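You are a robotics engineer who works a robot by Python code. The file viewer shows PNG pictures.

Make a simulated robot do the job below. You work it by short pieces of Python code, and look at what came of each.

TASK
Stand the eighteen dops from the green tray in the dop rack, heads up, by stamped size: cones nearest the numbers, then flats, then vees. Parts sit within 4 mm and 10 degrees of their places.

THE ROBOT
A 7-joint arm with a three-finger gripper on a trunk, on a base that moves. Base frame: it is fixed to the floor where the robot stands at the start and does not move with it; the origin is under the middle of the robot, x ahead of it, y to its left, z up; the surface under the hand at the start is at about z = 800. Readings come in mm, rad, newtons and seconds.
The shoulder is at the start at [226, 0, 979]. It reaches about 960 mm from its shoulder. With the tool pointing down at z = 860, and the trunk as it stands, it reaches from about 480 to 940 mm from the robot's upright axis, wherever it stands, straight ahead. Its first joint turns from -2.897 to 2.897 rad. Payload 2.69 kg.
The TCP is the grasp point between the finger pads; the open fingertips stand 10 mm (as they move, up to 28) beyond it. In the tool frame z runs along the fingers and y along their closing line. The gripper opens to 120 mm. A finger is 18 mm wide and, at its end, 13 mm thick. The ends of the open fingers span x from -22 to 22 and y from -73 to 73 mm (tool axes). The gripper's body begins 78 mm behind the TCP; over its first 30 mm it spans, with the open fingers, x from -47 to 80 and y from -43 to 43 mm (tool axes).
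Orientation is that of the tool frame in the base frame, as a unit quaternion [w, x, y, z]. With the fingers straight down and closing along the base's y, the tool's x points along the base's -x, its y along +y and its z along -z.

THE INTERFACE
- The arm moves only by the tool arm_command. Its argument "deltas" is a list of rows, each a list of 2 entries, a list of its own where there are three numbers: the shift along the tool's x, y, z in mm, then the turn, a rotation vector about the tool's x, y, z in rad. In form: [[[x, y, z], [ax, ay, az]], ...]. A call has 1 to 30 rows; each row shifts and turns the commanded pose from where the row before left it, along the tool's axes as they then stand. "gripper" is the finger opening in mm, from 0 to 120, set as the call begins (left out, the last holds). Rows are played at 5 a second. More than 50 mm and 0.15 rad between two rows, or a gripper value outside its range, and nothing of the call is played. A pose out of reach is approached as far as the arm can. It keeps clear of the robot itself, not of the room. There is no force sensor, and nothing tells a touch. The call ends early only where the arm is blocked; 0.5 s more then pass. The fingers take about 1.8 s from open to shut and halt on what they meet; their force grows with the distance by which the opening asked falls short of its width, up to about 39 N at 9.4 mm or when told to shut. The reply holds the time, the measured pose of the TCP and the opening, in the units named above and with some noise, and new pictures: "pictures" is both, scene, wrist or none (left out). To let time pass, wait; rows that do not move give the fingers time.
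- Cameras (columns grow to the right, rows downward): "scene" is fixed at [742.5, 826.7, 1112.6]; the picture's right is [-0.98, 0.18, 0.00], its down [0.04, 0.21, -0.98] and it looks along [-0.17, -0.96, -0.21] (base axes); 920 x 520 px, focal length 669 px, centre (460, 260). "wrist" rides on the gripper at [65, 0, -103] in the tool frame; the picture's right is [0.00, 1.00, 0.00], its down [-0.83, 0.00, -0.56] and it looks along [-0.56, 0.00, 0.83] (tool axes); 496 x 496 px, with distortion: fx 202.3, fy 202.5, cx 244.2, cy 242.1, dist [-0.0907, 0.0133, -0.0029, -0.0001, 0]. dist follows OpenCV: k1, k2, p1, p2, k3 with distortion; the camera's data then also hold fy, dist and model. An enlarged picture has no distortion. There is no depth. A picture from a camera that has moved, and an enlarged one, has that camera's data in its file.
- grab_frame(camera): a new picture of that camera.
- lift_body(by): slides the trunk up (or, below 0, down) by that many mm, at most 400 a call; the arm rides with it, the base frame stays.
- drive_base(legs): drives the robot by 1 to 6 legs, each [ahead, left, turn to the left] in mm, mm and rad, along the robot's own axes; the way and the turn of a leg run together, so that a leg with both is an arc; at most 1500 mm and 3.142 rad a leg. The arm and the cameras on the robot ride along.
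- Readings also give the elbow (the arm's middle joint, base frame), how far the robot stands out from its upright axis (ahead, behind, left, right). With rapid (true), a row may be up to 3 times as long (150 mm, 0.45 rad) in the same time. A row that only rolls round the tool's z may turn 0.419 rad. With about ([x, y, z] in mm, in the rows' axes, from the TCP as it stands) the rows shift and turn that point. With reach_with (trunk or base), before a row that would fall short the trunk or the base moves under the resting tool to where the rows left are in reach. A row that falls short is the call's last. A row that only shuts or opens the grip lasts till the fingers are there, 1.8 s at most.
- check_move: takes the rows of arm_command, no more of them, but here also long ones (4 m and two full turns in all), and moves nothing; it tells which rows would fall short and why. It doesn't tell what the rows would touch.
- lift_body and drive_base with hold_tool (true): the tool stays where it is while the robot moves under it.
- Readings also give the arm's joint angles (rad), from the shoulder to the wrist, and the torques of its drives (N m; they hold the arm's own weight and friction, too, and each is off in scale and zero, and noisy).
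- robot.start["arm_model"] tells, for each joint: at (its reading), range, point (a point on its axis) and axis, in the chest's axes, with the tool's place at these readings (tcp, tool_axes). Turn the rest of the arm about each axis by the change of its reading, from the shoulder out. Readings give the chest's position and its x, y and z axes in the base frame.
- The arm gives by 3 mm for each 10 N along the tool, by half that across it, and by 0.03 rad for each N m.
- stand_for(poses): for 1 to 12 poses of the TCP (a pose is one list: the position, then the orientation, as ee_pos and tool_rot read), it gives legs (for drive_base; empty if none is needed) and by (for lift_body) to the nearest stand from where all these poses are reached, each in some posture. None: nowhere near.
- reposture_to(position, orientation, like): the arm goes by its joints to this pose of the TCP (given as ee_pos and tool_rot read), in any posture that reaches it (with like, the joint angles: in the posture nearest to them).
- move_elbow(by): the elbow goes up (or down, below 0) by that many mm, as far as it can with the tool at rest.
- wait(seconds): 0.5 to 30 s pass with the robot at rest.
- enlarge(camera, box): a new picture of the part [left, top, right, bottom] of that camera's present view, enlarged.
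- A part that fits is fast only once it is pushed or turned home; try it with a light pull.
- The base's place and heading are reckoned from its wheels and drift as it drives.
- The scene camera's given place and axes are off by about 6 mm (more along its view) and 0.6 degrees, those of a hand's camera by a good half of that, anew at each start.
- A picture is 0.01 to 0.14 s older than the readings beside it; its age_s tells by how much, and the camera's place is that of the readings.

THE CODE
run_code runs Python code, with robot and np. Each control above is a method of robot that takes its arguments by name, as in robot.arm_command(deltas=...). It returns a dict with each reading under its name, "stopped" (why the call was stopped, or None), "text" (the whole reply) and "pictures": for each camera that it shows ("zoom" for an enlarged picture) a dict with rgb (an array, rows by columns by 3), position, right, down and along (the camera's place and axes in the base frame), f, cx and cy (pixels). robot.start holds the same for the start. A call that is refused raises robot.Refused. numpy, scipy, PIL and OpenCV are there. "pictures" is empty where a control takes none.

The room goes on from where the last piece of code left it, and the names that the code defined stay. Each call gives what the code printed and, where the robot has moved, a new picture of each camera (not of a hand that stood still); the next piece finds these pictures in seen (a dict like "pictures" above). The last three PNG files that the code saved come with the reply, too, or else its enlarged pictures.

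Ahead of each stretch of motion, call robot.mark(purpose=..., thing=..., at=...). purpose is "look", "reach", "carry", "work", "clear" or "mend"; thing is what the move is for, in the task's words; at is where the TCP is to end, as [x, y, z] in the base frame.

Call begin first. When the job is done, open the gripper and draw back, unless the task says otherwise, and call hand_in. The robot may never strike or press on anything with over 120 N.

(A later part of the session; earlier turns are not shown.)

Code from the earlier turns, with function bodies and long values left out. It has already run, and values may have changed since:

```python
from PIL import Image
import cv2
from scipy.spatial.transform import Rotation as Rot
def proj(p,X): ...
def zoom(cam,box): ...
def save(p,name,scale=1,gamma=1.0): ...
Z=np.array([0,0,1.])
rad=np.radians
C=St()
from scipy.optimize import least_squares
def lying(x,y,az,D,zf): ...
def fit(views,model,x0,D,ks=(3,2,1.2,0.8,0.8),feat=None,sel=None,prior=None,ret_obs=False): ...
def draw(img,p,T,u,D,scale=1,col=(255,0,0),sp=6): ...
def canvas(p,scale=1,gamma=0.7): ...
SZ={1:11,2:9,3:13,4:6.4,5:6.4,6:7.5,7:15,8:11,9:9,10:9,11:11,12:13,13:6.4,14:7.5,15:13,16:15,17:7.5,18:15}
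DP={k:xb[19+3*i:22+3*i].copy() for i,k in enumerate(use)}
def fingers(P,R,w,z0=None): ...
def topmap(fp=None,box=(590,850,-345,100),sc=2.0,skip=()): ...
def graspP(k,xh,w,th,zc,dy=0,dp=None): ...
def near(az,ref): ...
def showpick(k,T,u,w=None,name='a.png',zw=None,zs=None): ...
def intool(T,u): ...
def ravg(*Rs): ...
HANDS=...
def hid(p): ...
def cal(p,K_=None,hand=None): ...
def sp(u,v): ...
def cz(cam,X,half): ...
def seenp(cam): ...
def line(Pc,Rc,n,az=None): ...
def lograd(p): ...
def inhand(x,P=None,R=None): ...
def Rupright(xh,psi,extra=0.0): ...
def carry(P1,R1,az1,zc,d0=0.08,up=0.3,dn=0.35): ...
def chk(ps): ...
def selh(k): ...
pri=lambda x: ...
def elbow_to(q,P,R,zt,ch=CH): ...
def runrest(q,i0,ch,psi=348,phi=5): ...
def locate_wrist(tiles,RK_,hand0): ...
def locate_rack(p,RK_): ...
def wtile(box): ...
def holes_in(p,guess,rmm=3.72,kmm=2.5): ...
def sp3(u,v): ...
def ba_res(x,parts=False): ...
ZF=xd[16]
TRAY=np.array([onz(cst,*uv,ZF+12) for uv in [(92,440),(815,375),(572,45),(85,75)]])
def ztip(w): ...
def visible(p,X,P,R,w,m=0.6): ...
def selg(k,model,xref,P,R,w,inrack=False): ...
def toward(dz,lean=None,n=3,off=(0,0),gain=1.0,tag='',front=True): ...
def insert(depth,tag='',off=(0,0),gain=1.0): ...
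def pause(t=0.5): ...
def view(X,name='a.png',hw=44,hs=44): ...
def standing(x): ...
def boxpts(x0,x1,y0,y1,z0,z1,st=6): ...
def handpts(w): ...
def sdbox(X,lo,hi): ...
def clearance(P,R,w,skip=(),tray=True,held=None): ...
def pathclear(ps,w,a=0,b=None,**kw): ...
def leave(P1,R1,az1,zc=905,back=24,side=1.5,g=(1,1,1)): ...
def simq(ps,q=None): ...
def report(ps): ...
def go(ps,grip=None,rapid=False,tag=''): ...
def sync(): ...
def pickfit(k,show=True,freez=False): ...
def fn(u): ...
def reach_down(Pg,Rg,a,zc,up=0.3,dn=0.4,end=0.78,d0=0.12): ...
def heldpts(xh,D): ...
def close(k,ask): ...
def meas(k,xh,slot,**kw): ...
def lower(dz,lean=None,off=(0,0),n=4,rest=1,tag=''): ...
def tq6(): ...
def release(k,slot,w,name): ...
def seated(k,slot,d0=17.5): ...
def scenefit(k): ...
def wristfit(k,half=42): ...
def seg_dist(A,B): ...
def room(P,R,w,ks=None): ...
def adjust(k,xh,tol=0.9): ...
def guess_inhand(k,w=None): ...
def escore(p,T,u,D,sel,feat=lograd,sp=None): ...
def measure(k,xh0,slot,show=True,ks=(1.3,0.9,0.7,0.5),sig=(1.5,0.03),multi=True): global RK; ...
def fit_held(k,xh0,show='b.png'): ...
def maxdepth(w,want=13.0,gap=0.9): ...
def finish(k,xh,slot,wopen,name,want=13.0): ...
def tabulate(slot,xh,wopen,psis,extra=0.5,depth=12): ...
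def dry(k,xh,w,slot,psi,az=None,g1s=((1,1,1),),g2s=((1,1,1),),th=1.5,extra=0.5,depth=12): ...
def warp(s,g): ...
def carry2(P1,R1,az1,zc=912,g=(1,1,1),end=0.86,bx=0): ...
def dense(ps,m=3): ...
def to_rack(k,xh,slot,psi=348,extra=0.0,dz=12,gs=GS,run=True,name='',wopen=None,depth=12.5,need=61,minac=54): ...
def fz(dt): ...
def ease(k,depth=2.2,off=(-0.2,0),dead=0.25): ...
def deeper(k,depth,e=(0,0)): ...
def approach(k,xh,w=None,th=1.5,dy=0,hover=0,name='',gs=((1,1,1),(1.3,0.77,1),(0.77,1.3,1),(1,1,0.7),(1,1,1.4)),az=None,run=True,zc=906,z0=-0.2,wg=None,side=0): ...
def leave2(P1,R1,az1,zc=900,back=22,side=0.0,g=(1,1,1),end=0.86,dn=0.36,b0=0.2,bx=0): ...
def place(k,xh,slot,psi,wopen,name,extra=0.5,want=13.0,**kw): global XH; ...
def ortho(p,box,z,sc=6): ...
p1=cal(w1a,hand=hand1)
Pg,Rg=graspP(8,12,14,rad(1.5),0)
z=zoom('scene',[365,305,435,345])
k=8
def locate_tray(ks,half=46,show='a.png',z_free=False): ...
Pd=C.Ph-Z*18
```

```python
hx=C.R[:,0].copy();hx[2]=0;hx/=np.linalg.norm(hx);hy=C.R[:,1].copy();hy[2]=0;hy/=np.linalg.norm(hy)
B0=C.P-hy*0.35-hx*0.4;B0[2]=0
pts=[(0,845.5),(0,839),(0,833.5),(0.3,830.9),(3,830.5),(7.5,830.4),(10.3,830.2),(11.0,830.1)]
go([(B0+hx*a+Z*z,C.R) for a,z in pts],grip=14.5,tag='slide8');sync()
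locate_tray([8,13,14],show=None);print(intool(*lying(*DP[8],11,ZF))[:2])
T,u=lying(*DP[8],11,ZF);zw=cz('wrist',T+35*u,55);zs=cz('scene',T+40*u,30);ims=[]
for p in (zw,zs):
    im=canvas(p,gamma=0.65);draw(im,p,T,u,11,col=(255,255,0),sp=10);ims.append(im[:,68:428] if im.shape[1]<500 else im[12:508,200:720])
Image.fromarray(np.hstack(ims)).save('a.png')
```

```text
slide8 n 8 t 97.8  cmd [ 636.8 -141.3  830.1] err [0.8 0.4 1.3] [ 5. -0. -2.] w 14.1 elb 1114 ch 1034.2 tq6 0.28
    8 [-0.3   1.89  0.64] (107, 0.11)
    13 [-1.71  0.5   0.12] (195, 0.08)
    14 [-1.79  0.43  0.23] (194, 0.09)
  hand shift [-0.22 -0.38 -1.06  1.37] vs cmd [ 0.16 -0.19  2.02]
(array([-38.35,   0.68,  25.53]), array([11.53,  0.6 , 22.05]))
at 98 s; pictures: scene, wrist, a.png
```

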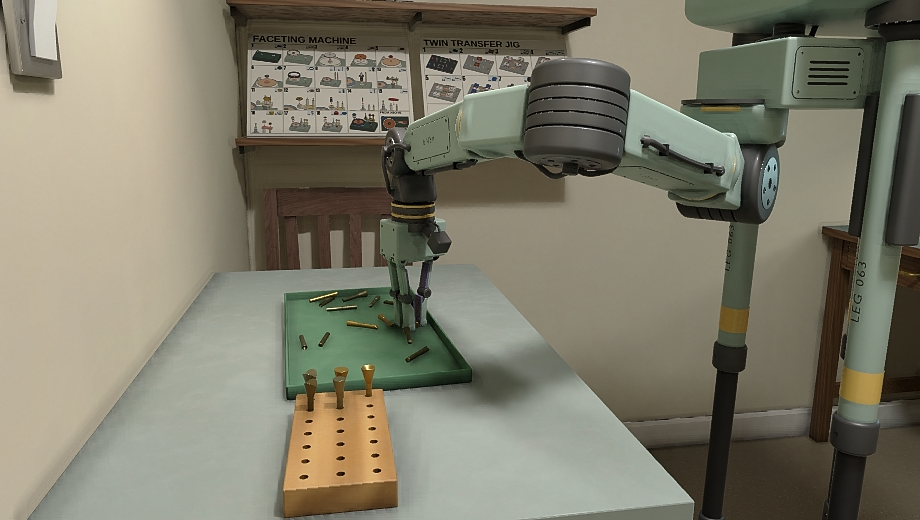

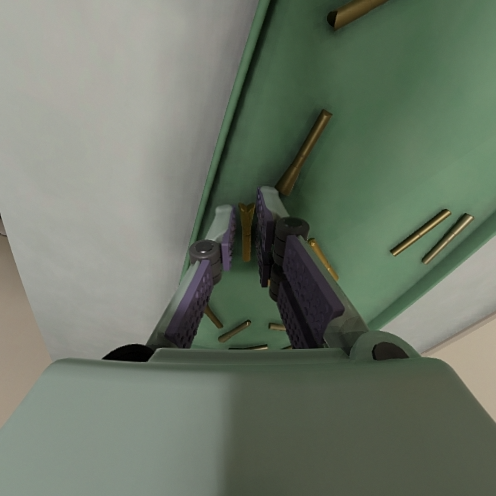

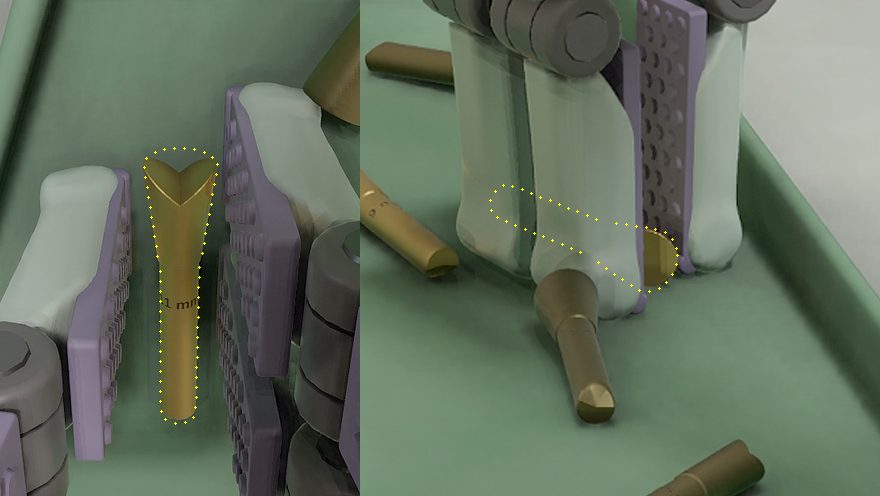

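```python
k=8;x0=guess_inhand(k);x0[0]=-39;x0[2]=24.8;close(k,6.5);XH=fit_held(k,x0,show='c.png')
tabulate((2,2),XH,16.5,(-22,-26,-30),depth=13)
if 8.5<C.w<12: place(k,XH,(2,2),333,16.5,'11 mm vee dop',extra=1.0)
```

```text
close8 n 1 t 98.5  cmd [ 636.8 -141.3  830.1] err [ 0.5 -0.5  0.8] [-0. -5. -4.] w 10.8 elb 1115 ch 1034.2 tq6 0.01
  held [-39.155, 0.914, 24.8, -0.019, -0.07] (72, 0.14) 0.49
-22 {'table': 11.8, 'rack': 3.6, 'dops': -2.2} palm-rack 4.5
-26 {'table': 11.8, 'rack': 3.6, 'dops': -1.0} palm-rack 3.9
-30 {'table': 11.8, 'rack': 3.6, 'dops': 0.3} palm-rack 3.8
  g (0.7, 1.4, 1) rows 30 step 0.22 armclear 54 q6min 0.60 mg 0.05 [-1.8   0.85  1.47  1.87  1.24  0.63  0.98] path {'table': (36.0, 59), 'rack': (12.0, 59), 'tray': (32.7, 9), 'dops': (2.7, 58)} final {'table': 12.8, 'rack': 3.6, 'dops': -1.1}
carry8 n 30 t 104.9  cmd [758.  214.5 879.2] err [0.9 0.7 1.1] [ 1. -5. -7.] w 10.8 elb 814 ch 1033.9 tq6 -1.06
  real armclear at depth 54 [-1.78  0.9   1.44  1.9   1.24  0.63  0.92]
  rack [746.92 230.73] 16 0.12 | holes 4 0.1 | xh [-38.495, 1.042, 25.183, -0.024, -0.069] (160, 0.07) score [0.5  0.44]
  tail-hole [ 1.04  0.03 13.33] lean deg [ 0.78 -0.13]
  vis-cmd [0.56 0.52 0.59] [-1.8 -5.1 -4.6]
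near8 n 5 t 106.2  cmd [756.9 214.5 867.4] err [ 1.4  1.4 -0.1] [ 3. -1. -7.] w 10.8 elb 809 ch 1033.8 tq6 -0.97
  rack [746.92 230.74] 15 0.11 | holes 4 0.09 | xh [-38.521, 1.03, 25.225, -0.023, -0.075] (149, 0.08) score [0.45 0.4 ]
  tail-hole [-0.23  0.62  0.89] lean deg [ 1.02 -0.12]
  vis-cmd [0.72 1.05 0.15] [ 0.5  0.9 -4.5]
  depth 13.0 {'table': 12.7, 'rack': 3.0, 'dops': -0.6}
ease8 n 5 t 107.4  cmd [756.9 213.9 864.4] err [0.9 0.6 0.4] [ 5.  1. -5.] w 10.8 elb 806 ch 1033.9 tq6 -0.95
  Fz 0.0 +-0.4
deep8 n 4 t 108.6  cmd [756.9 213.9 853.6] err [-0.1 -0.2  0.6] [ 5.  1. -5.] w 10.8 elb 798 ch 1033.9 tq6 -0.89
  Fz 0.1
open8 n 1 t 109.2  cmd [756.9 213.9 853.6] err [-0.1 -0.2  0.6] [ 5.  1. -5.] w 16.5 elb 798 ch 1033.9 tq6 -0.9
  seated [ -0.12  -0.32 -17.87] [ 2.2  -1.05] (74, 0.05)
at 109 s; pictures: scene, wrist, c.png, b.png, a.png
```

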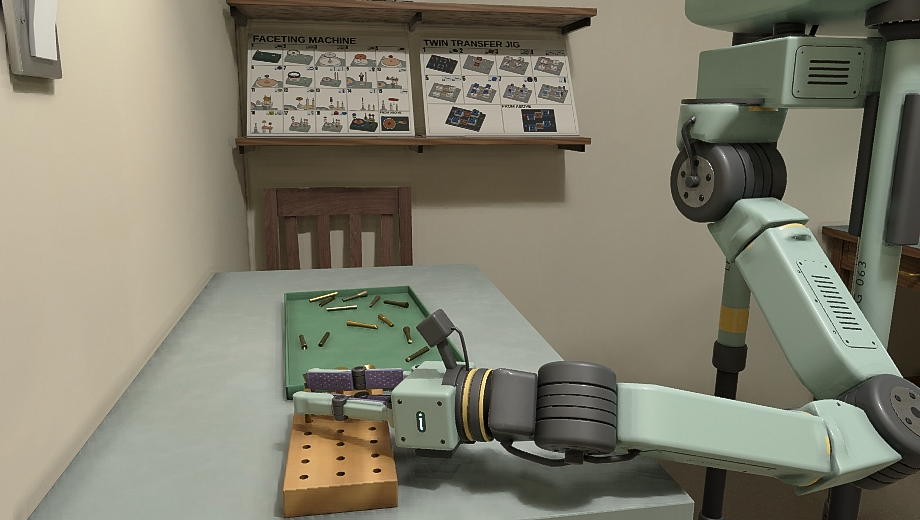

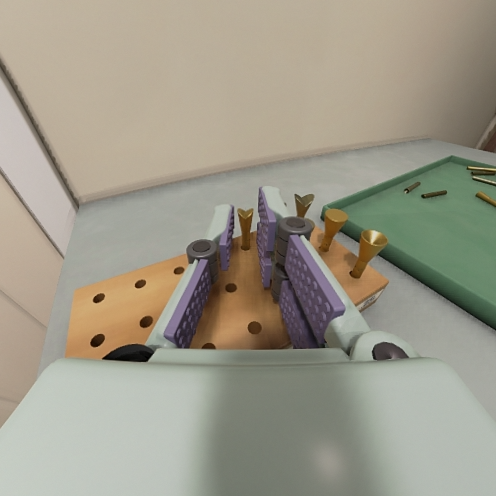

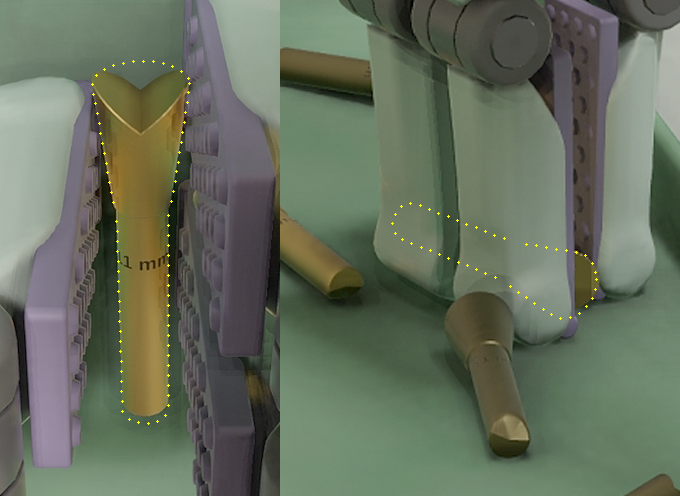

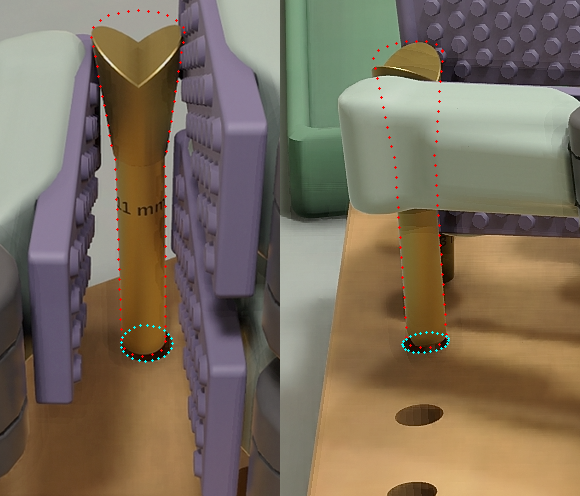

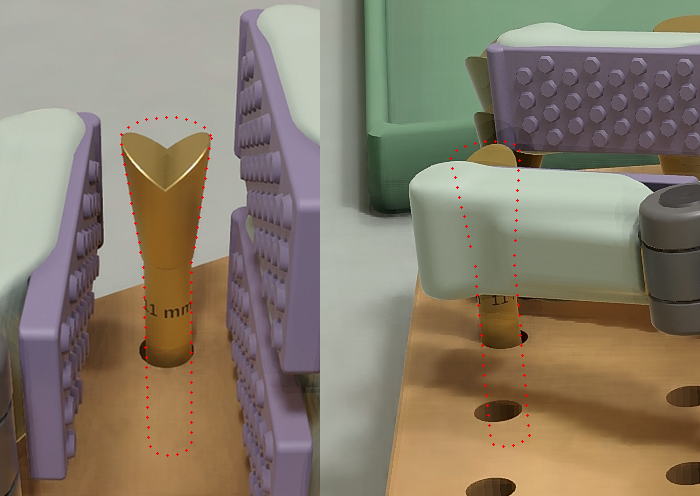

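```python
k=1;print(scenefit(k))
Pg,Rg=graspP(k,11,16.5,rad(1.5),0);print(room(Pg,Rg,16.5))
im,f=ortho(p1,(605,700,-295,-215),ZF,5);cv2.polylines(im,[f(TRAY)],True,(255,255,255),1)
for F in fingers(Pg,Rg,16.5): cv2.polylines(im,[f(F)],True,(255,0,0),1)
Image.fromarray(im).save('b.png')
if min(room(Pg,Rg,16.5).values())>2 and approach(k,11,name='11 mm flat dop',z0=0.1): pickfit(k)
```

```text
(array([-0.33, -0.05, -0.5 ]), (130, 0.07))
{'B-1': 2.8, 'A-1': 4.8, 'S-1': 3.0, 'S-wall': 4.8}
  room {'B-1': 2.8, 'A-1': 4.8, 'S-1': 3.0, 'S-wall': 4.8}
  rows 30 steps [29.31  0.22] qend [-0.4   1.85  1.69  1.88  1.35  1.35  2.5 ] armclear 54 267 margin 0.18 j4
  path {'table': (20.1, 5), 'rack': (10.5, 5), 'tray': (28.6, 47), 'dops': (3.7, 5)} [[0.0, 2.0, 33.0], [0.0, 0.0, 23.0], [0.0, 0.0, 14.0], [0.0, 0.0, 7.0]]
reach1 n 30 t 115.6  cmd [ 643.3 -250.   830.8] err [-0.4  0.2  1.9] [ 4. -6. -1.] w 16.5 elb 1113 ch 1032.3 tq6 -0.27
  D 1 moved [ 0.55 -0.63  0.26] (130, 0.07) in tool (array([-39.92,  -0.18,  25.36]), array([ 9.94, -0.29, 21.67]))
at 116 s; pictures: scene, wrist, b.png, a.png
```

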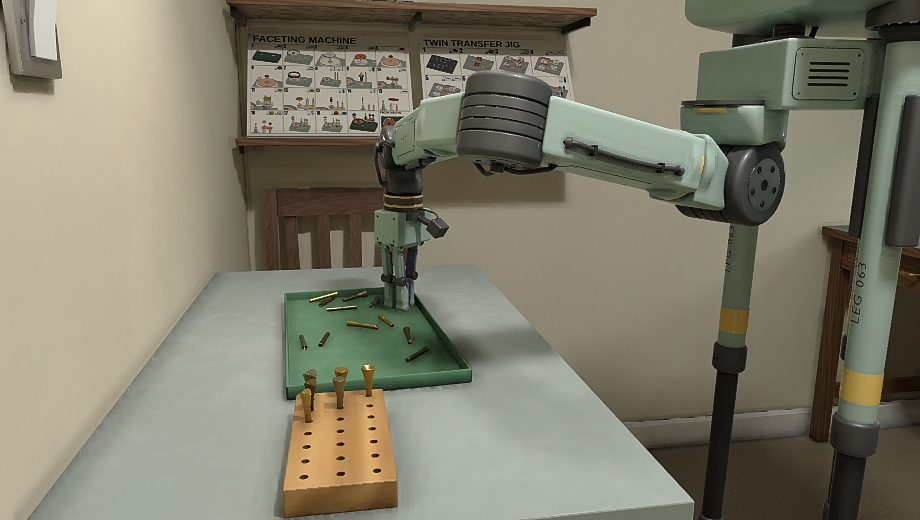

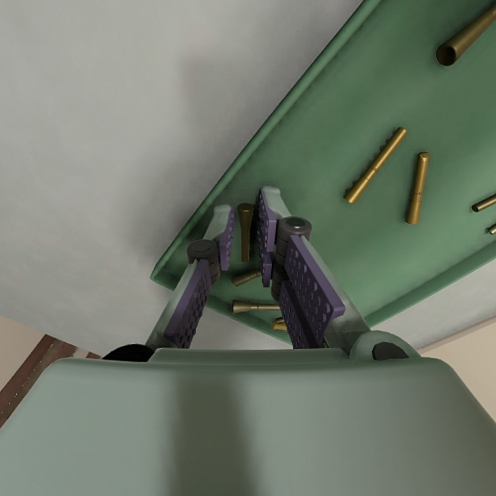

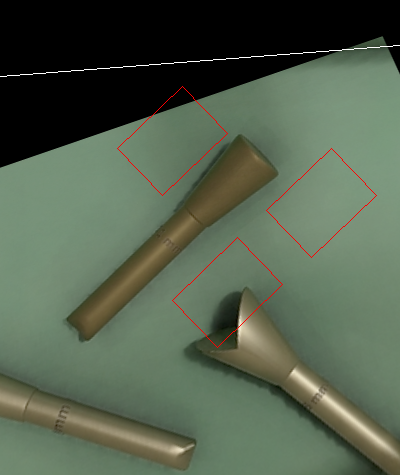

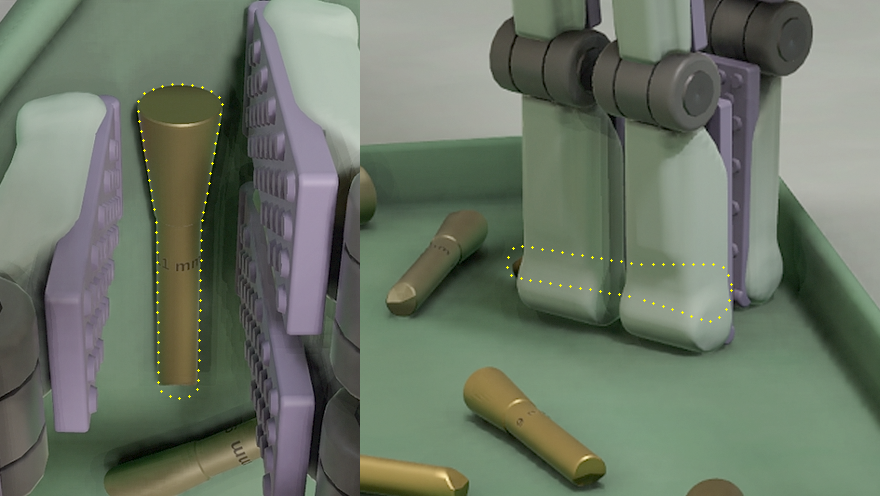

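```python
ims=[]
for j in (9,10,11,13):
    T,u=lying(*DP[j],SZ[j],ZF);z=cz('wrist',T+42*u,40);c=proj(z,T+46*u)[0].round().astype(int);im=canvas(z,gamma=0.55)
    c=np.clip(c,90,406);ims.append(cv2.resize(im[c[1]-90:c[1]+90,c[0]-90:c[0]+90],(300,300),interpolation=cv2.INTER_CUBIC));cv2.putText(ims[-1],str(j),(5,25),0,0.8,(255,255,0),2)
Image.fromarray(np.hstack(ims)).save('a.png')
T,u=lying(*DP[11],11,ZF);vs=[cz('wrist',T+30*u,45),cz('scene',T+25*u,25)]
x,info=fit(vs,lambda x:lying(x[0],x[1],x[2],11,ZF),DP[11],11,ks=(4,3,2,1.2,0.8));print((x-DP[11])*[1,1,57.3],info);DP[11]=x
```

```text
[ 0.58  5.09 -3.58] (183, 0.12)
at 116 s; pictures: a.png
```

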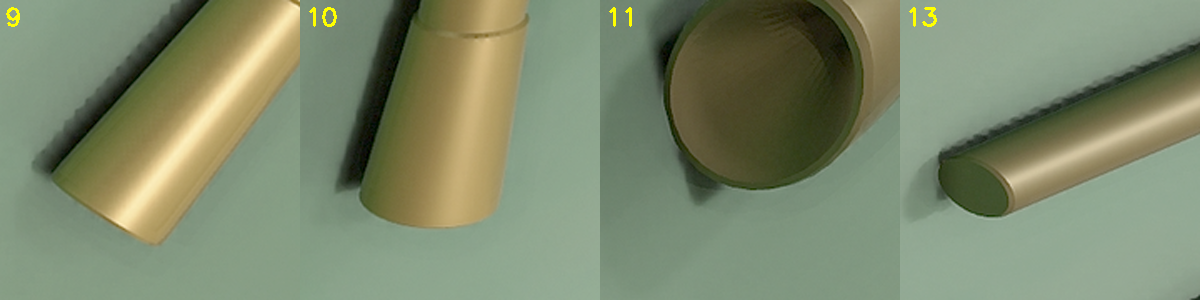

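```python
k=1;x0=guess_inhand(k);close(k,6.5);XH=fit_held(k,x0,show='c.png')
if 8.5<C.w<12: place(k,XH,(1,2),332,16,'11 mm flat dop',extra=1.0,want=14)
```

```text
close1 n 1 t 116.4  cmd [ 643.3 -250.   830.8] err [0.1 1.2 1.1] [-2. -1. -3.] w 10.8 elb 1112 ch 1032.2 tq6 -0.17
  held [-40.258, -0.326, 25.358, 0.007, -0.074] (101, 0.06) 0.46
  g (1.3, 0.77, 1) rows 30 step 0.21 armclear 62 q6min 0.49 mg 0.06 [-1.9   0.9   1.54  1.94  1.16  0.63  0.99] path {'table': (36.0, 59), 'rack': (12.0, 59), 'tray': (32.4, 9), 'dops': (3.0, 59)} final {'table': 13.5, 'rack': 4.2, 'dops': 0.1}
carry1 n 30 t 122.8  cmd [727.8 214.8 880.4] err [-0.3  1.4  0.1] [ 2. -4.  1.] w 10.8 elb 795 ch 1033.6 tq6 -1.08
  real armclear at depth 56 [-1.87  0.83  1.43  1.96  1.28  0.73  0.88]
  rack [746.93 230.73] 15 0.11 | holes 7 0.13 | xh [-40.336, -0.325, 25.653, 0.004, -0.082] (208, 0.07) score [0.47 0.44]
  tail-hole [ 0.57  0.54 11.66] lean deg [ 0.42 -0.09]
  vis-cmd [ 0.22  0.69 -0.28] [-0.5 -2.4  0.1]
near1 n 5 t 123.9  cmd [727.5 214.3 870.5] err [0.6 1.4 0. ] [-6. -4. -0.] w 10.8 elb 790 ch 1033.6 tq6 -1.0
  rack [746.93 230.73] 15 0.11 | holes 6 0.16 | xh [-40.327, -0.244, 25.499, 0.002, -0.081] (202, 0.07) score [0.47 0.41]
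  tail-hole [-0.22 -0.15  2.29] lean deg [1.08 0.43]
  vis-cmd [0.39 0.87 0.41] [-8.  -2.2 -0.4]
  depth 14 {'table': 13.8, 'rack': 4.4, 'dops': 0.2}
ease1 n 3 t 124.7  cmd [727.5 214.3 866. ] err [-0.9  0.7  2.1] [-7. -9.  3.] w 10.8 elb 783 ch 1033.8 tq6 -0.22
  Fz 5.3 +-0.4
  rack [746.93 230.74] 15 0.11 | holes 7 0.2 | xh [-40.316, -0.231, 25.615, 0.002, -0.081] (191, 0.09) score [0.48 0.44]
  tail-hole [-0.17 -0.91 -0.26] lean deg [0.86 0.46]
  vis-cmd [0.14 0.22 2.25] [-9.4 -6.6  0.9]
at 125 s; pictures: scene, wrist, c.png, b.png, a.png
```

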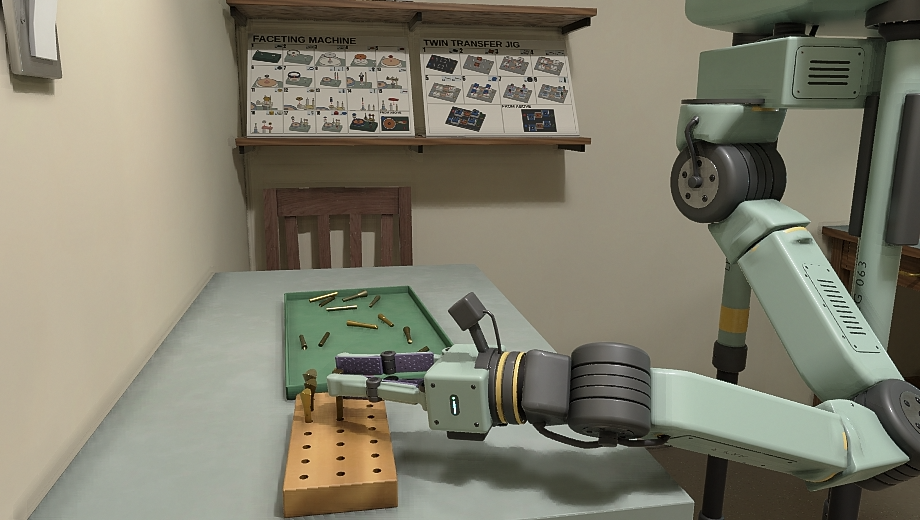

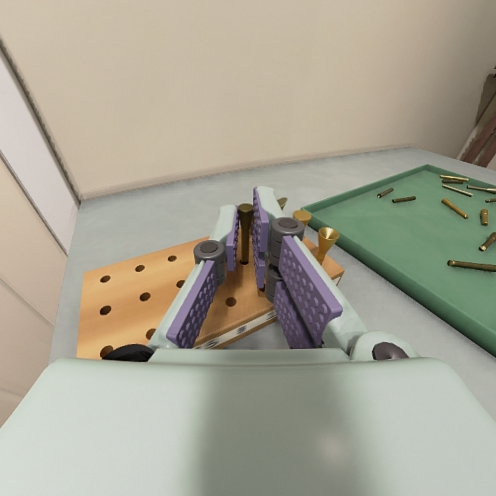

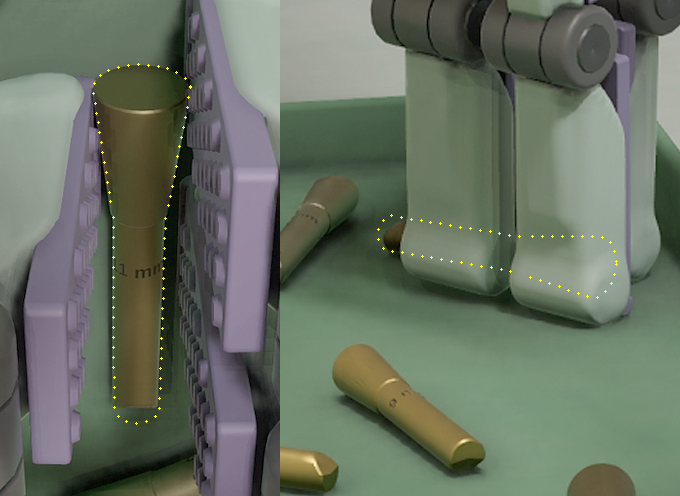

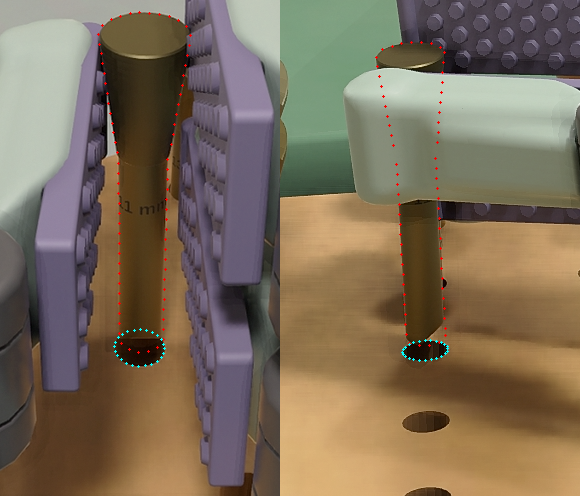

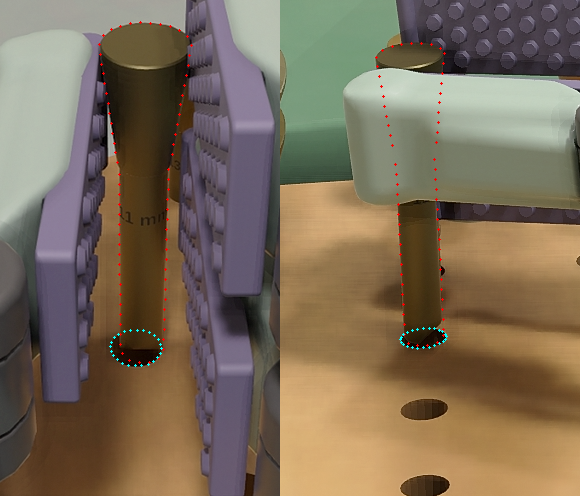

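```python
def retry(k,name,off=(-0.2,0),gain=0.85):
    robot.mark(purpose='mend',thing=name,at=C.P.tolist())
    e=np.array([C.H[0]+off[0]-C.T[0],C.H[1]+off[1]-C.T[1],0])*gain;P0_=C.P.copy()
    go([(P0_+e*a+Z*z,C.R) for a,z in ((0.1,1.6),(0.6,2.4),(1,2.4),(1,1.6),(1,0.7),(1,0))],tag='retry%d'%k);sync()
    f,s=fz(np.array(C.last['joint torques'])-C.t0);print('  Fz %.1f'%f);return f<1.0
k=1
if retry(k,'11 mm flat dop'):
    robot.mark(purpose='carry',thing='11 mm flat dop',at=(C.P-Z*11.8).tolist())
    if deeper(k,14): release(k,(1,2),16,'11 mm flat dop')
else: meas(k,XH,(1,2),multi=False)
```

```text
retry1 n 6 t 126.2  cmd [727.4 215.  866. ] err [0.2 1.5 0.3] [-6. -5. -1.] w 10.8 elb 783 ch 1033.5 tq6 -0.97
  Fz 0.1
deep1 n 4 t 127.3  cmd [727.4 215.  854.2] err [0.5 1.4 0.9] [-6. -4. -0.] w 10.8 elb 784 ch 1033.6 tq6 -0.87
  Fz 0.3
open1 n 1 t 127.9  cmd [727.4 215.  854.2] err [0.5 1.4 0.7] [-6. -4. -0.] w 16.0 elb 784 ch 1033.6 tq6 -0.9
  seated [  0.4    0.31 -18.07] [-1.77  0.83] (124, 0.05)
at 128 s; pictures: scene, wrist, a.png
```

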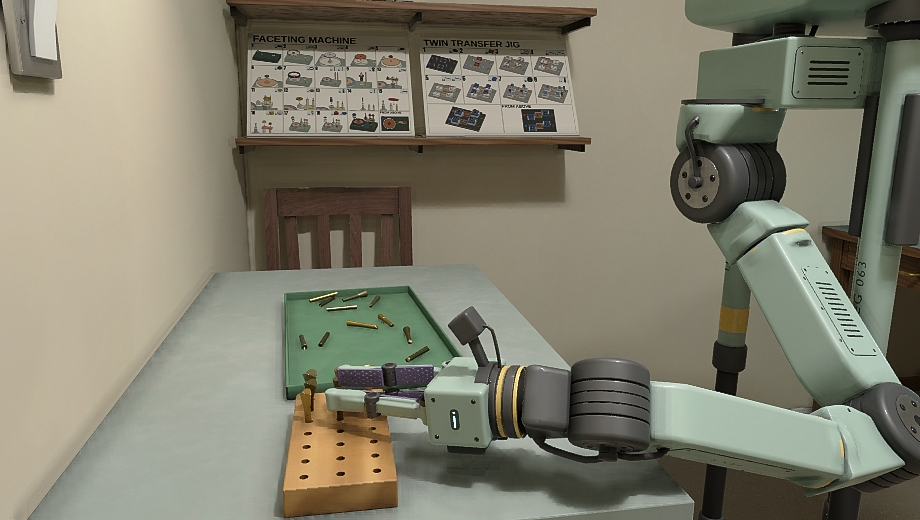

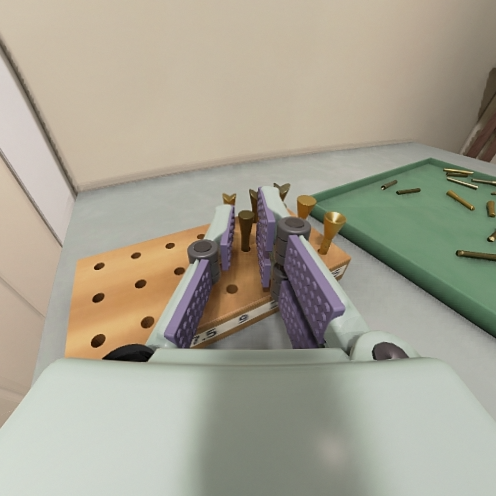

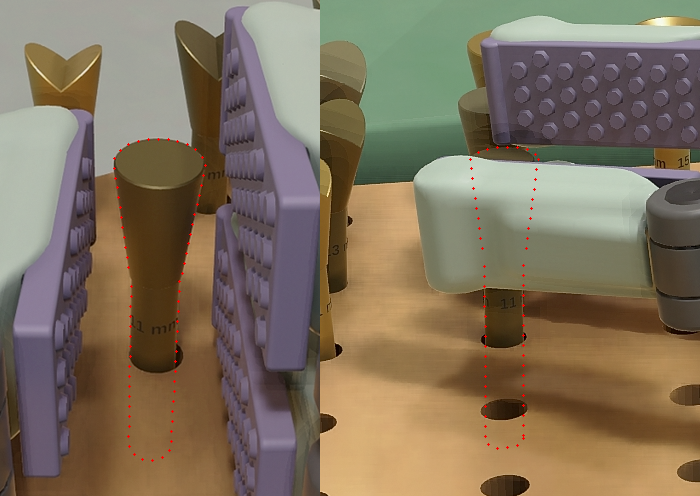

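```python
k=2;print(scenefit(k))
for dy in (0,0.8,1.5):
    Pg,Rg=graspP(k,10,16,rad(1.0),0,dy=dy);print(dy,room(Pg,Rg,16))
Pg,Rg=graspP(k,10,16,rad(1.0),0,dy=0.8)
if min(room(Pg,Rg,16).values())>2 and approach(k,10,th=1.0,dy=0.8,name='9 mm vee dop',z0=0.1):
    locate_tray([2,6,3],show=None);pickfit(k)
    ims=[]
    for j in (9,10,6,3):
        T,u=lying(*DP[j],SZ[j],ZF);z=cz('wrist',T+42*u,40);c=proj(z,T+46*u)[0].round().astype(int);im=canvas(z,gamma=0.55)
        c=np.clip(c,70,426);ims.append(cv2.resize(im[c[1]-70:c[1]+70,c[0]-70:c[0]+70],(240,240),interpolation=cv2.INTER_CUBIC));cv2.putText(ims[-1],str(j),(5,25),0,0.8,(255,255,0),2)
    Image.fromarray(np.hstack(ims)).save('b.png')
```

```text
(array([0.01, 0.32, 0.24]), (55, 0.12))
0 {'B-2': 3.5, 'A-2': 4.6, 'S-2': 3.6}
0.8 {'B-2': 4.3, 'S-2': 2.8}
1.5 {'B-2': 5.0, 'S-2': 2.1}
  room {'B-2': 4.3, 'S-2': 2.8}
  rows 26 steps [36.43  0.14] qend [-0.23  1.72  1.63  1.63  1.43  1.52  0.5 ] armclear 58 265 margin 0.17 j4
  path {'table': (25.3, 5), 'rack': (15.1, 5), 'tray': (37.5, 39), 'dops': (5.1, 5)} [[0.0, 9.0, 42.0], [0.0, 1.0, 30.0], [0.0, 0.0, 18.0], [0.0, 0.0, 9.0]]
reach2 n 26 t 133.4  cmd [ 682.  -294.5  830.6] err [-0.7  0.6  1. ] [-3.  0.  1.] w 16.0 elb 1080 ch 1033.9 tq6 -0.17
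    2 [ 0.29 -3.3   0.19] (108, 0.06)
    3 [ 0.86 -1.21 -0.04] (145, 0.08)
  hand shift [-1.16  1.06 -2.53  1.35] vs cmd [-1.49  1.37  1.86]
  D 2 moved [0.09 0.61 0.22] (131, 0.1) in tool (array([-39.78,  -2.56,  25.52]), array([10.18, -2.72, 23.48]))
at 134 s; pictures: scene, wrist, a.png, b.png
```

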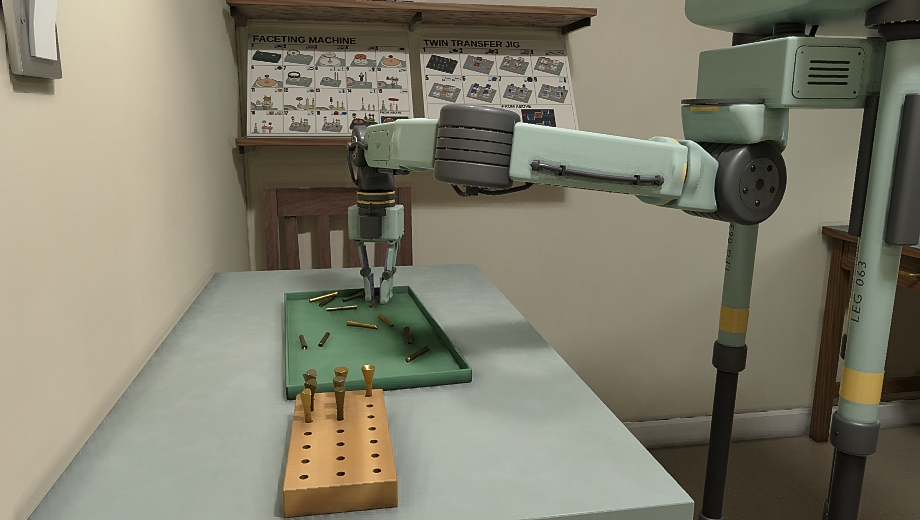

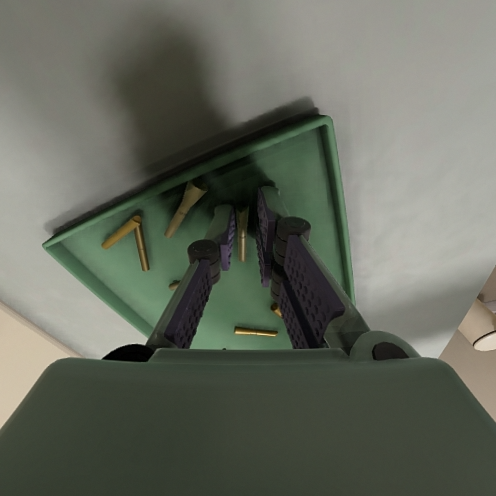

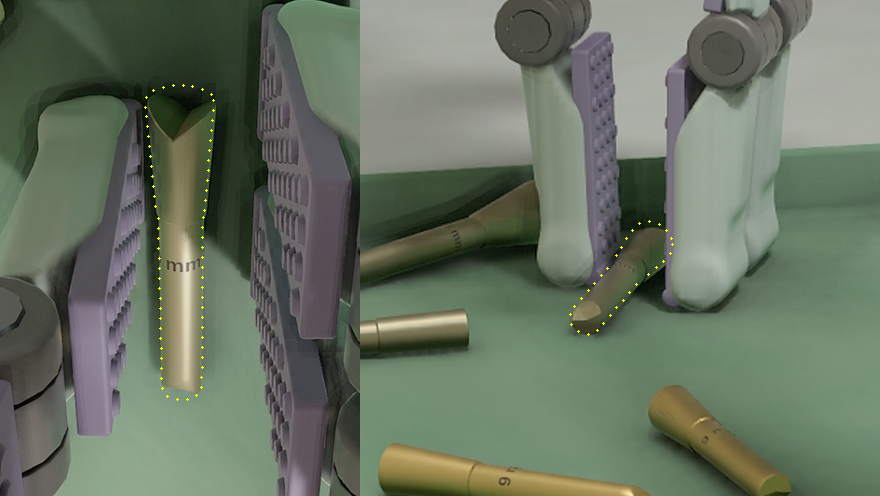

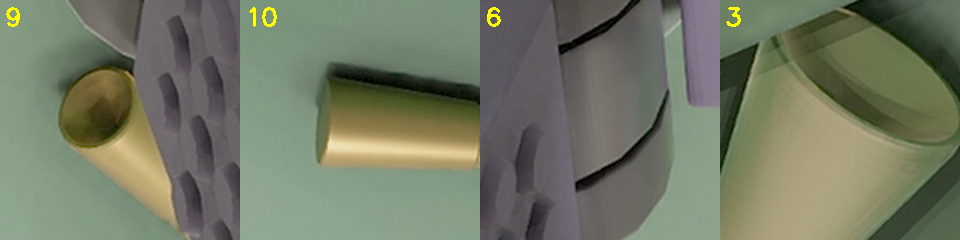

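```python
k=2;x0=guess_inhand(k);x0[2]=24.8;close(k,4.8);XH=fit_held(k,x0,show='c.png')
tabulate((2,3),XH,14,(-18,-22,-26),extra=1.8,depth=14)
def place(k,xh,slot,psi,wopen,name,extra=0.5,want=13.0,**kw):
    global XH
    if not to_rack(k,xh,slot,psi=psi,extra=extra,name=name,wopen=wopen,depth=want,**kw): return
    XH=meas(k,xh,slot,show='a.png')
    if C.ac<52 or C.score<0.25 or np.linalg.norm((C.T-C.H)[:2])>8: print('  check');return
    return seat(k,slot,wopen,name,extra,want)
def seat(k,slot,wopen,name,extra,want):
    global XH
    lx,ly=np.degrees(C.u[:2]);tx,ty=np.clip(lx,extra-0.7,extra+0.8),np.clip(ly,-1.0,1.0)
    lower(1.1,lean=(tx,ty),off=(-0.2,0),n=4 if np.linalg.norm((C.T-C.H)[:2])<3 else 5,tag='near%d'%k)
    XH=meas(k,XH,slot,sig=(0.5,0.02),multi=False,show='b.png')
    return finish(k,XH,slot,wopen,name,want)
def finish(k,xh,slot,wopen,name,want=13.0):
    "from just over the rim: ease in, slide down, let go"
    e=C.T-C.H
    if C.score<0.2 or np.linalg.norm(e[:2]-[-0.2,0])>1.3 or not 0.15<e[2]<3: print('  not lined up');return False
    d=maxdepth(wopen,want);u=C.u.copy()
    if ease(k,depth=1.8):
        if deeper(k,d,e=-u[:2]*(d-1.8)*0.5):
            release(k,slot,wopen,name);return True
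    meas(k,xh,slot,multi=False);return False
if 6.5<C.w<10: place(k,XH,(2,3),337,14,'9 mm vee dop',extra=1.8,want=14)
```

```text
close2 n 1 t 134.2  cmd [ 682.  -294.5  830.6] err [-0.6  0.6  1.2] [-3.  0.  1.] w 8.7 elb 1080 ch 1033.9 tq6 -0.1
  held [-36.147, -2.184, 24.8, 0.052, -0.041] (58, 0.08) 0.37
-18 {'table': 6.7, 'rack': 0.5, 'dops': -0.6} palm-rack 8.6
-22 {'table': 6.7, 'rack': 0.5, 'dops': 0.0} palm-rack 3.5
-26 {'table': 6.7, 'rack': -2.0, 'dops': 0.8} palm-rack -2.0
  g (1, 1, 1) rows 24 step 0.14 armclear 51 q6min 0.45 mg 0.22 [-1.83  0.87  1.5   1.87  1.22  0.56  0.93] path {'table': (32.7, 47), 'rack': (12.0, 47), 'tray': (44.7, 9), 'dops': (2.7, 47)} final {'table': 6.7, 'rack': 0.5, 'dops': 0.1}
not run [((1, 1, 1), 51, 0.45, 0.22), ((1.15, 0.87, 1), 55, 0.16, 0.17), ((1.3, 0.77, 1), 67, -0.51, 0.12), ((1.4, 0.72, 1), 67, -0.44, 0.1), ((1.5, 0.67, 1), 67, -0.39, 0.08), ((1.6, 0.63, 1), 67, -0.35, 0.06), ((0.85, 1.18, 1), 45, 0.59, 0.3), ((0.7, 1.4, 1), 42, 0.65, 0.36)]
at 134 s; pictures: scene, wrist, c.png
```

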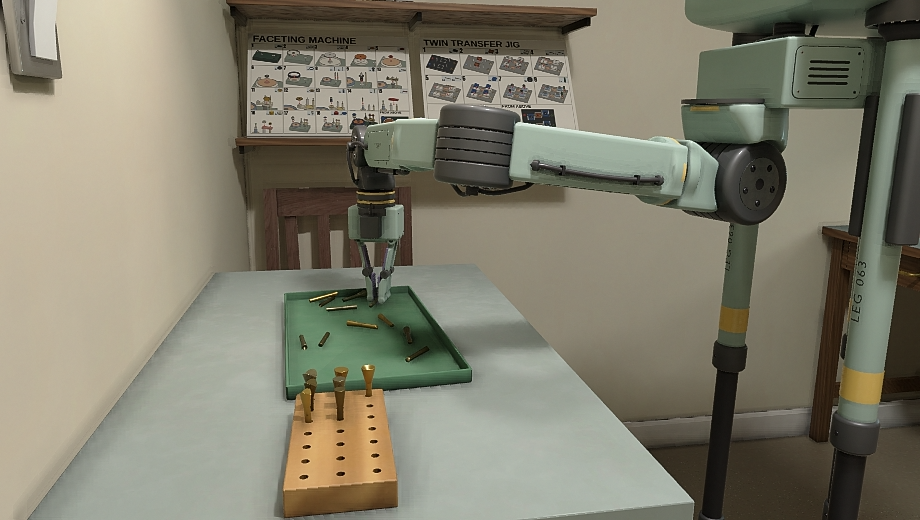

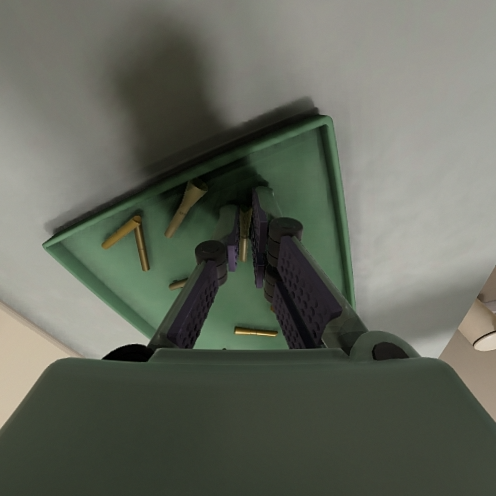

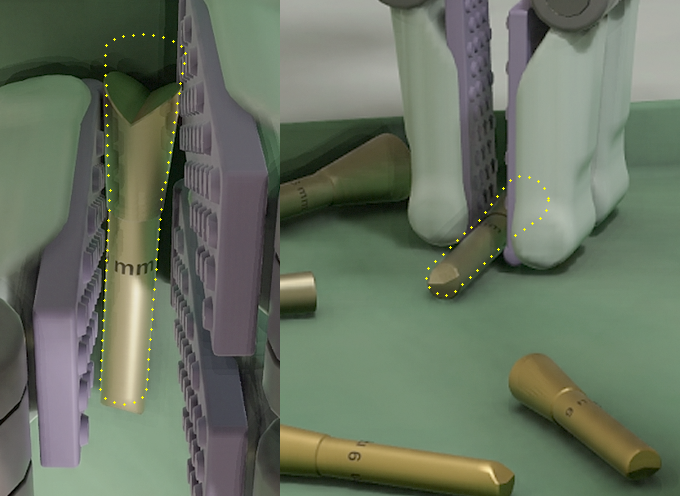

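```python
def fit_held(k,xh0,show='c.png'):
    "the dop in the closed fingers, still on the tray floor: height and length as measured before closing"
    full=lambda x:np.array([xh0[0],x[0],xh0[2],x[1],xh0[4]]);md=lambda x:inhand(full(x));T,u=inhand(xh0);zw=cz('wrist',T+27*u,42);zs=cz('scene',T+22*u,28)
    best=None;sl=(SZ[k]/2-3.175)/(xh0[0]+72)
    for x in (xh0[[1,3]],np.array([C.w/2-3.175+sl*(-22-xh0[0]),-sl]),np.array([-1.5,0.035])):
        try:
            for kk in ((1.4,1.0),(0.8,0.6)):
                sg=selg(k,md,x,C.Ph,C.Rh,C.w);s2=lambda p,o:sg(p,o)&(o[:,0]>3);x,info=fit([zw],md,x,SZ[k],ks=kk,sel=s2)
        except ValueError: continue
        a,b=escore(zw,*md(x),SZ[k],s2)
        if best is None or a/b>best[0]: best=(a/b,x,info)
    xh=full(best[1]);print('  held',xh.round(3).tolist(),best[2],round(best[0],2))
    ims=[]
    for p in (zw,zs):
        im=canvas(p,gamma=0.65);draw(im,p,*inhand(xh),SZ[k],col=(255,255,0),sp=10);ims.append(im[:,128:368] if im.shape[1]<500 else im[12:508,290:630])
    Image.fromarray(np.hstack(ims)).save(show);return xh
XH=fit_held(k,np.array([-40.6,0,24.8,0,-0.041]))
GS=((1,1,1),(1.08,0.93,1),(1.15,0.87,1),(1.3,0.77,1),(1.4,0.72,1),(1.5,0.67,1),(0.85,1.18,1),(0.7,1.4,1))
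place(k,XH,(2,3),337,14,'9 mm vee dop',extra=2.3,want=13,gs=GS)
```

```text
held [-40.6, -2.284, 24.8, 0.04, -0.041] (47, 0.08) 0.36
  g (1.08, 0.93, 1) rows 25 step 0.14 armclear 60 q6min 0.37 mg 0.20 [-1.83  0.92  1.53  1.88  1.19  0.53  0.93] path {'table': (36.0, 49), 'rack': (12.0, 49), 'tray': (45.5, 9), 'dops': (2.5, 48)} final {'table': 13.3, 'rack': 3.7, 'dops': -0.5}
carry2 n 25 t 139.4  cmd [756.9 238.5 880.6] err [-0.7 -0.1  0.5] [-0. -4.  1.] w 8.7 elb 817 ch 1032.4 tq6 -0.96
  real armclear at depth 56 [-1.82  0.92  1.46  1.91  1.26  0.56  0.82]
  rack [746.93 230.73] 14 0.11 | holes 6 0.1 | xh [-41.045, -2.05, 24.746, 0.041, -0.014] (157, 0.08) score [0.49 0.42]
  tail-hole [-0.9  -0.08 11.96] lean deg [ 3.4  -1.42]
  vis-cmd [-0.83  0.16  0.32] [-2.4 -2.2  2.5]
near2 n 5 t 140.5  cmd [757.4 238.8 869.5] err [-1.6  0.9  1.2] [-3. -4.  4.] w 8.7 elb 806 ch 1032.4 tq6 -0.91
  rack [746.92 230.74] 13 0.12 | holes 5 0.09 | xh [-38.699, -2.214, 25.079, 0.049, -0.046] (107, 0.05) score [0.45 0.42]
  tail-hole [-0.01  0.54  3.36] lean deg [ 1.19 -0.58]
  vis-cmd [-1.22  0.74  0.26] [-4.7 -2.4  2.6]
  not lined up
at 141 s; pictures: scene, wrist, c.png, a.png, b.png
```

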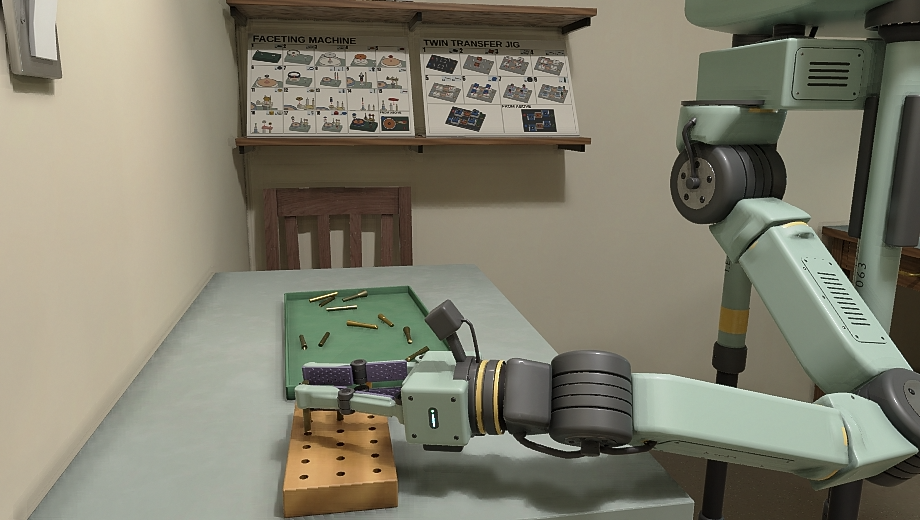

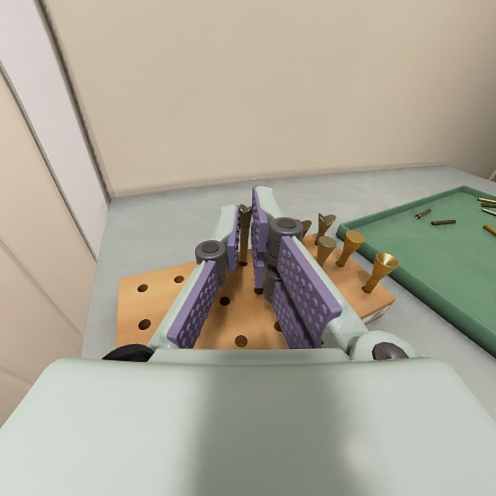

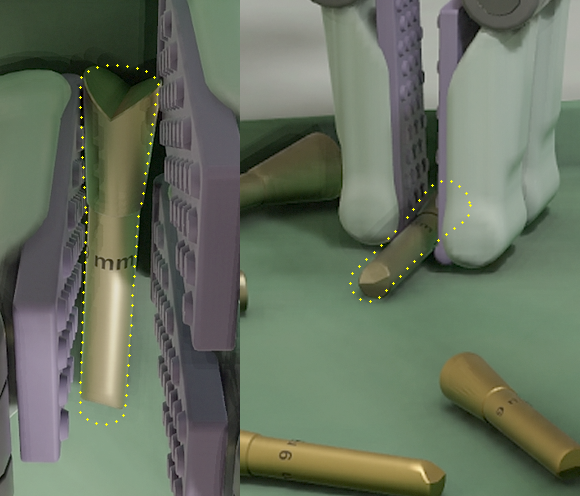

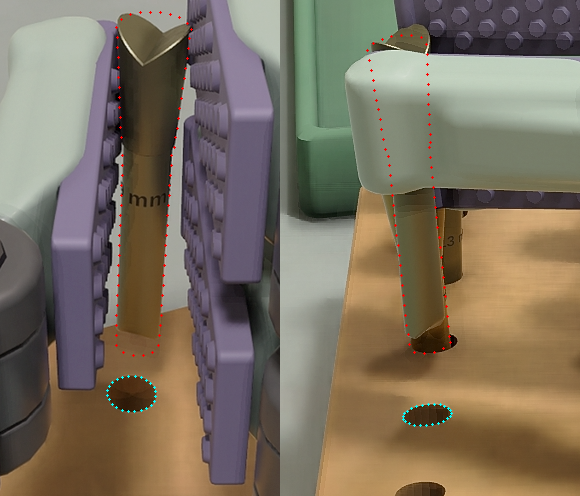

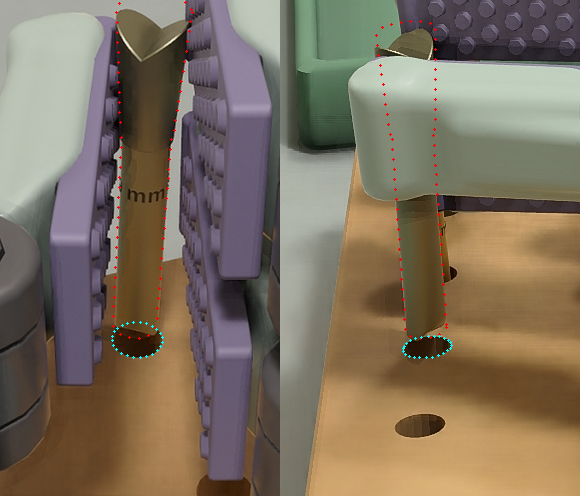

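```python
XH=meas(k,np.array([-39.3,-2.2,25.0,0.047,-0.03]),(2,3),sig=(0.7,0.03),multi=False,show=False)
zs=cz('scene',C.T+22*C.u,34);im=canvas(zs,1.5,0.7);draw(im,zs,C.T,C.u,9,scale=1.5,sp=8)
zw=cal(cz('wrist',C.T+25*C.u,36),hand=(C.Pv,C.Rv));im2=canvas(zw,1.5,0.7);draw(im2,zw,C.T,C.u,9,scale=1.5,sp=8)
Image.fromarray(np.hstack([im[18:762,540:860],im2[:,220:520]])).save('a.png')
```

```text
rack [746.92 230.74] 13 0.12 | holes 5 0.09 | xh [-38.979, -2.216, 25.121, 0.049, -0.051] (126, 0.06) score [0.46 0.42]
  tail-hole [0.   0.53 3.08] lean deg [ 0.99 -0.44]
  vis-cmd [-1.22  0.74  0.26] [-4.7 -2.4  2.6]
at 141 s; pictures: a.png
```

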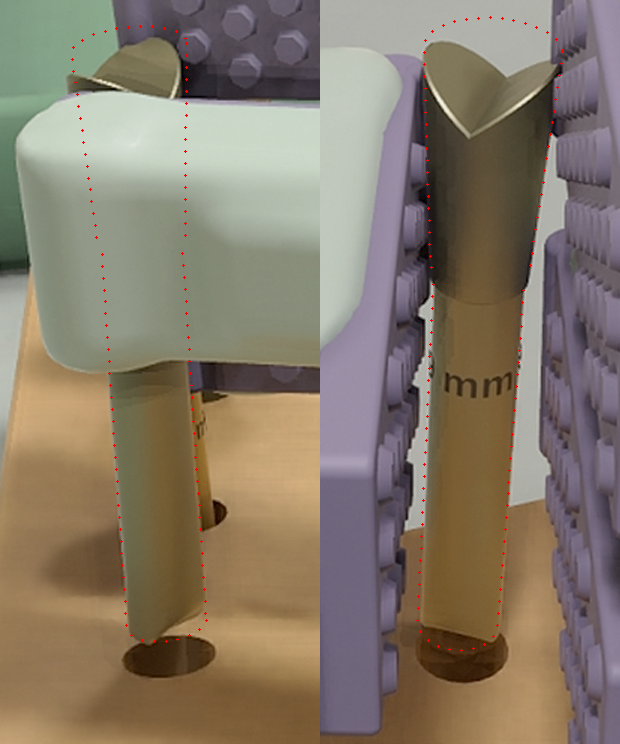

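```python
C.T=C.T-Z*0.3
finish(k,XH,(2,3),14,'9 mm vee dop',12.5)
```

```text
depth 12.5 {'table': 11.1, 'rack': 2.6, 'dops': 0.5}
ease2 n 5 t 141.6  cmd [757.2 238.3 865. ] err [-0.5  0.3  1.7] [-3. -4.  4.] w 8.7 elb 806 ch 1032.5 tq6 -0.66
  Fz 2.2 +-0.4
  rack [746.93 230.74] 12 0.11 | holes 6 0.16 | xh [-38.007, -2.147, 25.174, 0.048, -0.054] (134, 0.07) score [0.45 0.45]
  tail-hole [ 1.08 -0.66  1.84] lean deg [ 0.79 -0.34]
  vis-cmd [-0.08  0.16  2.61] [-4.6 -3.5  2.4]
at 142 s; pictures: scene, wrist, a.png
```

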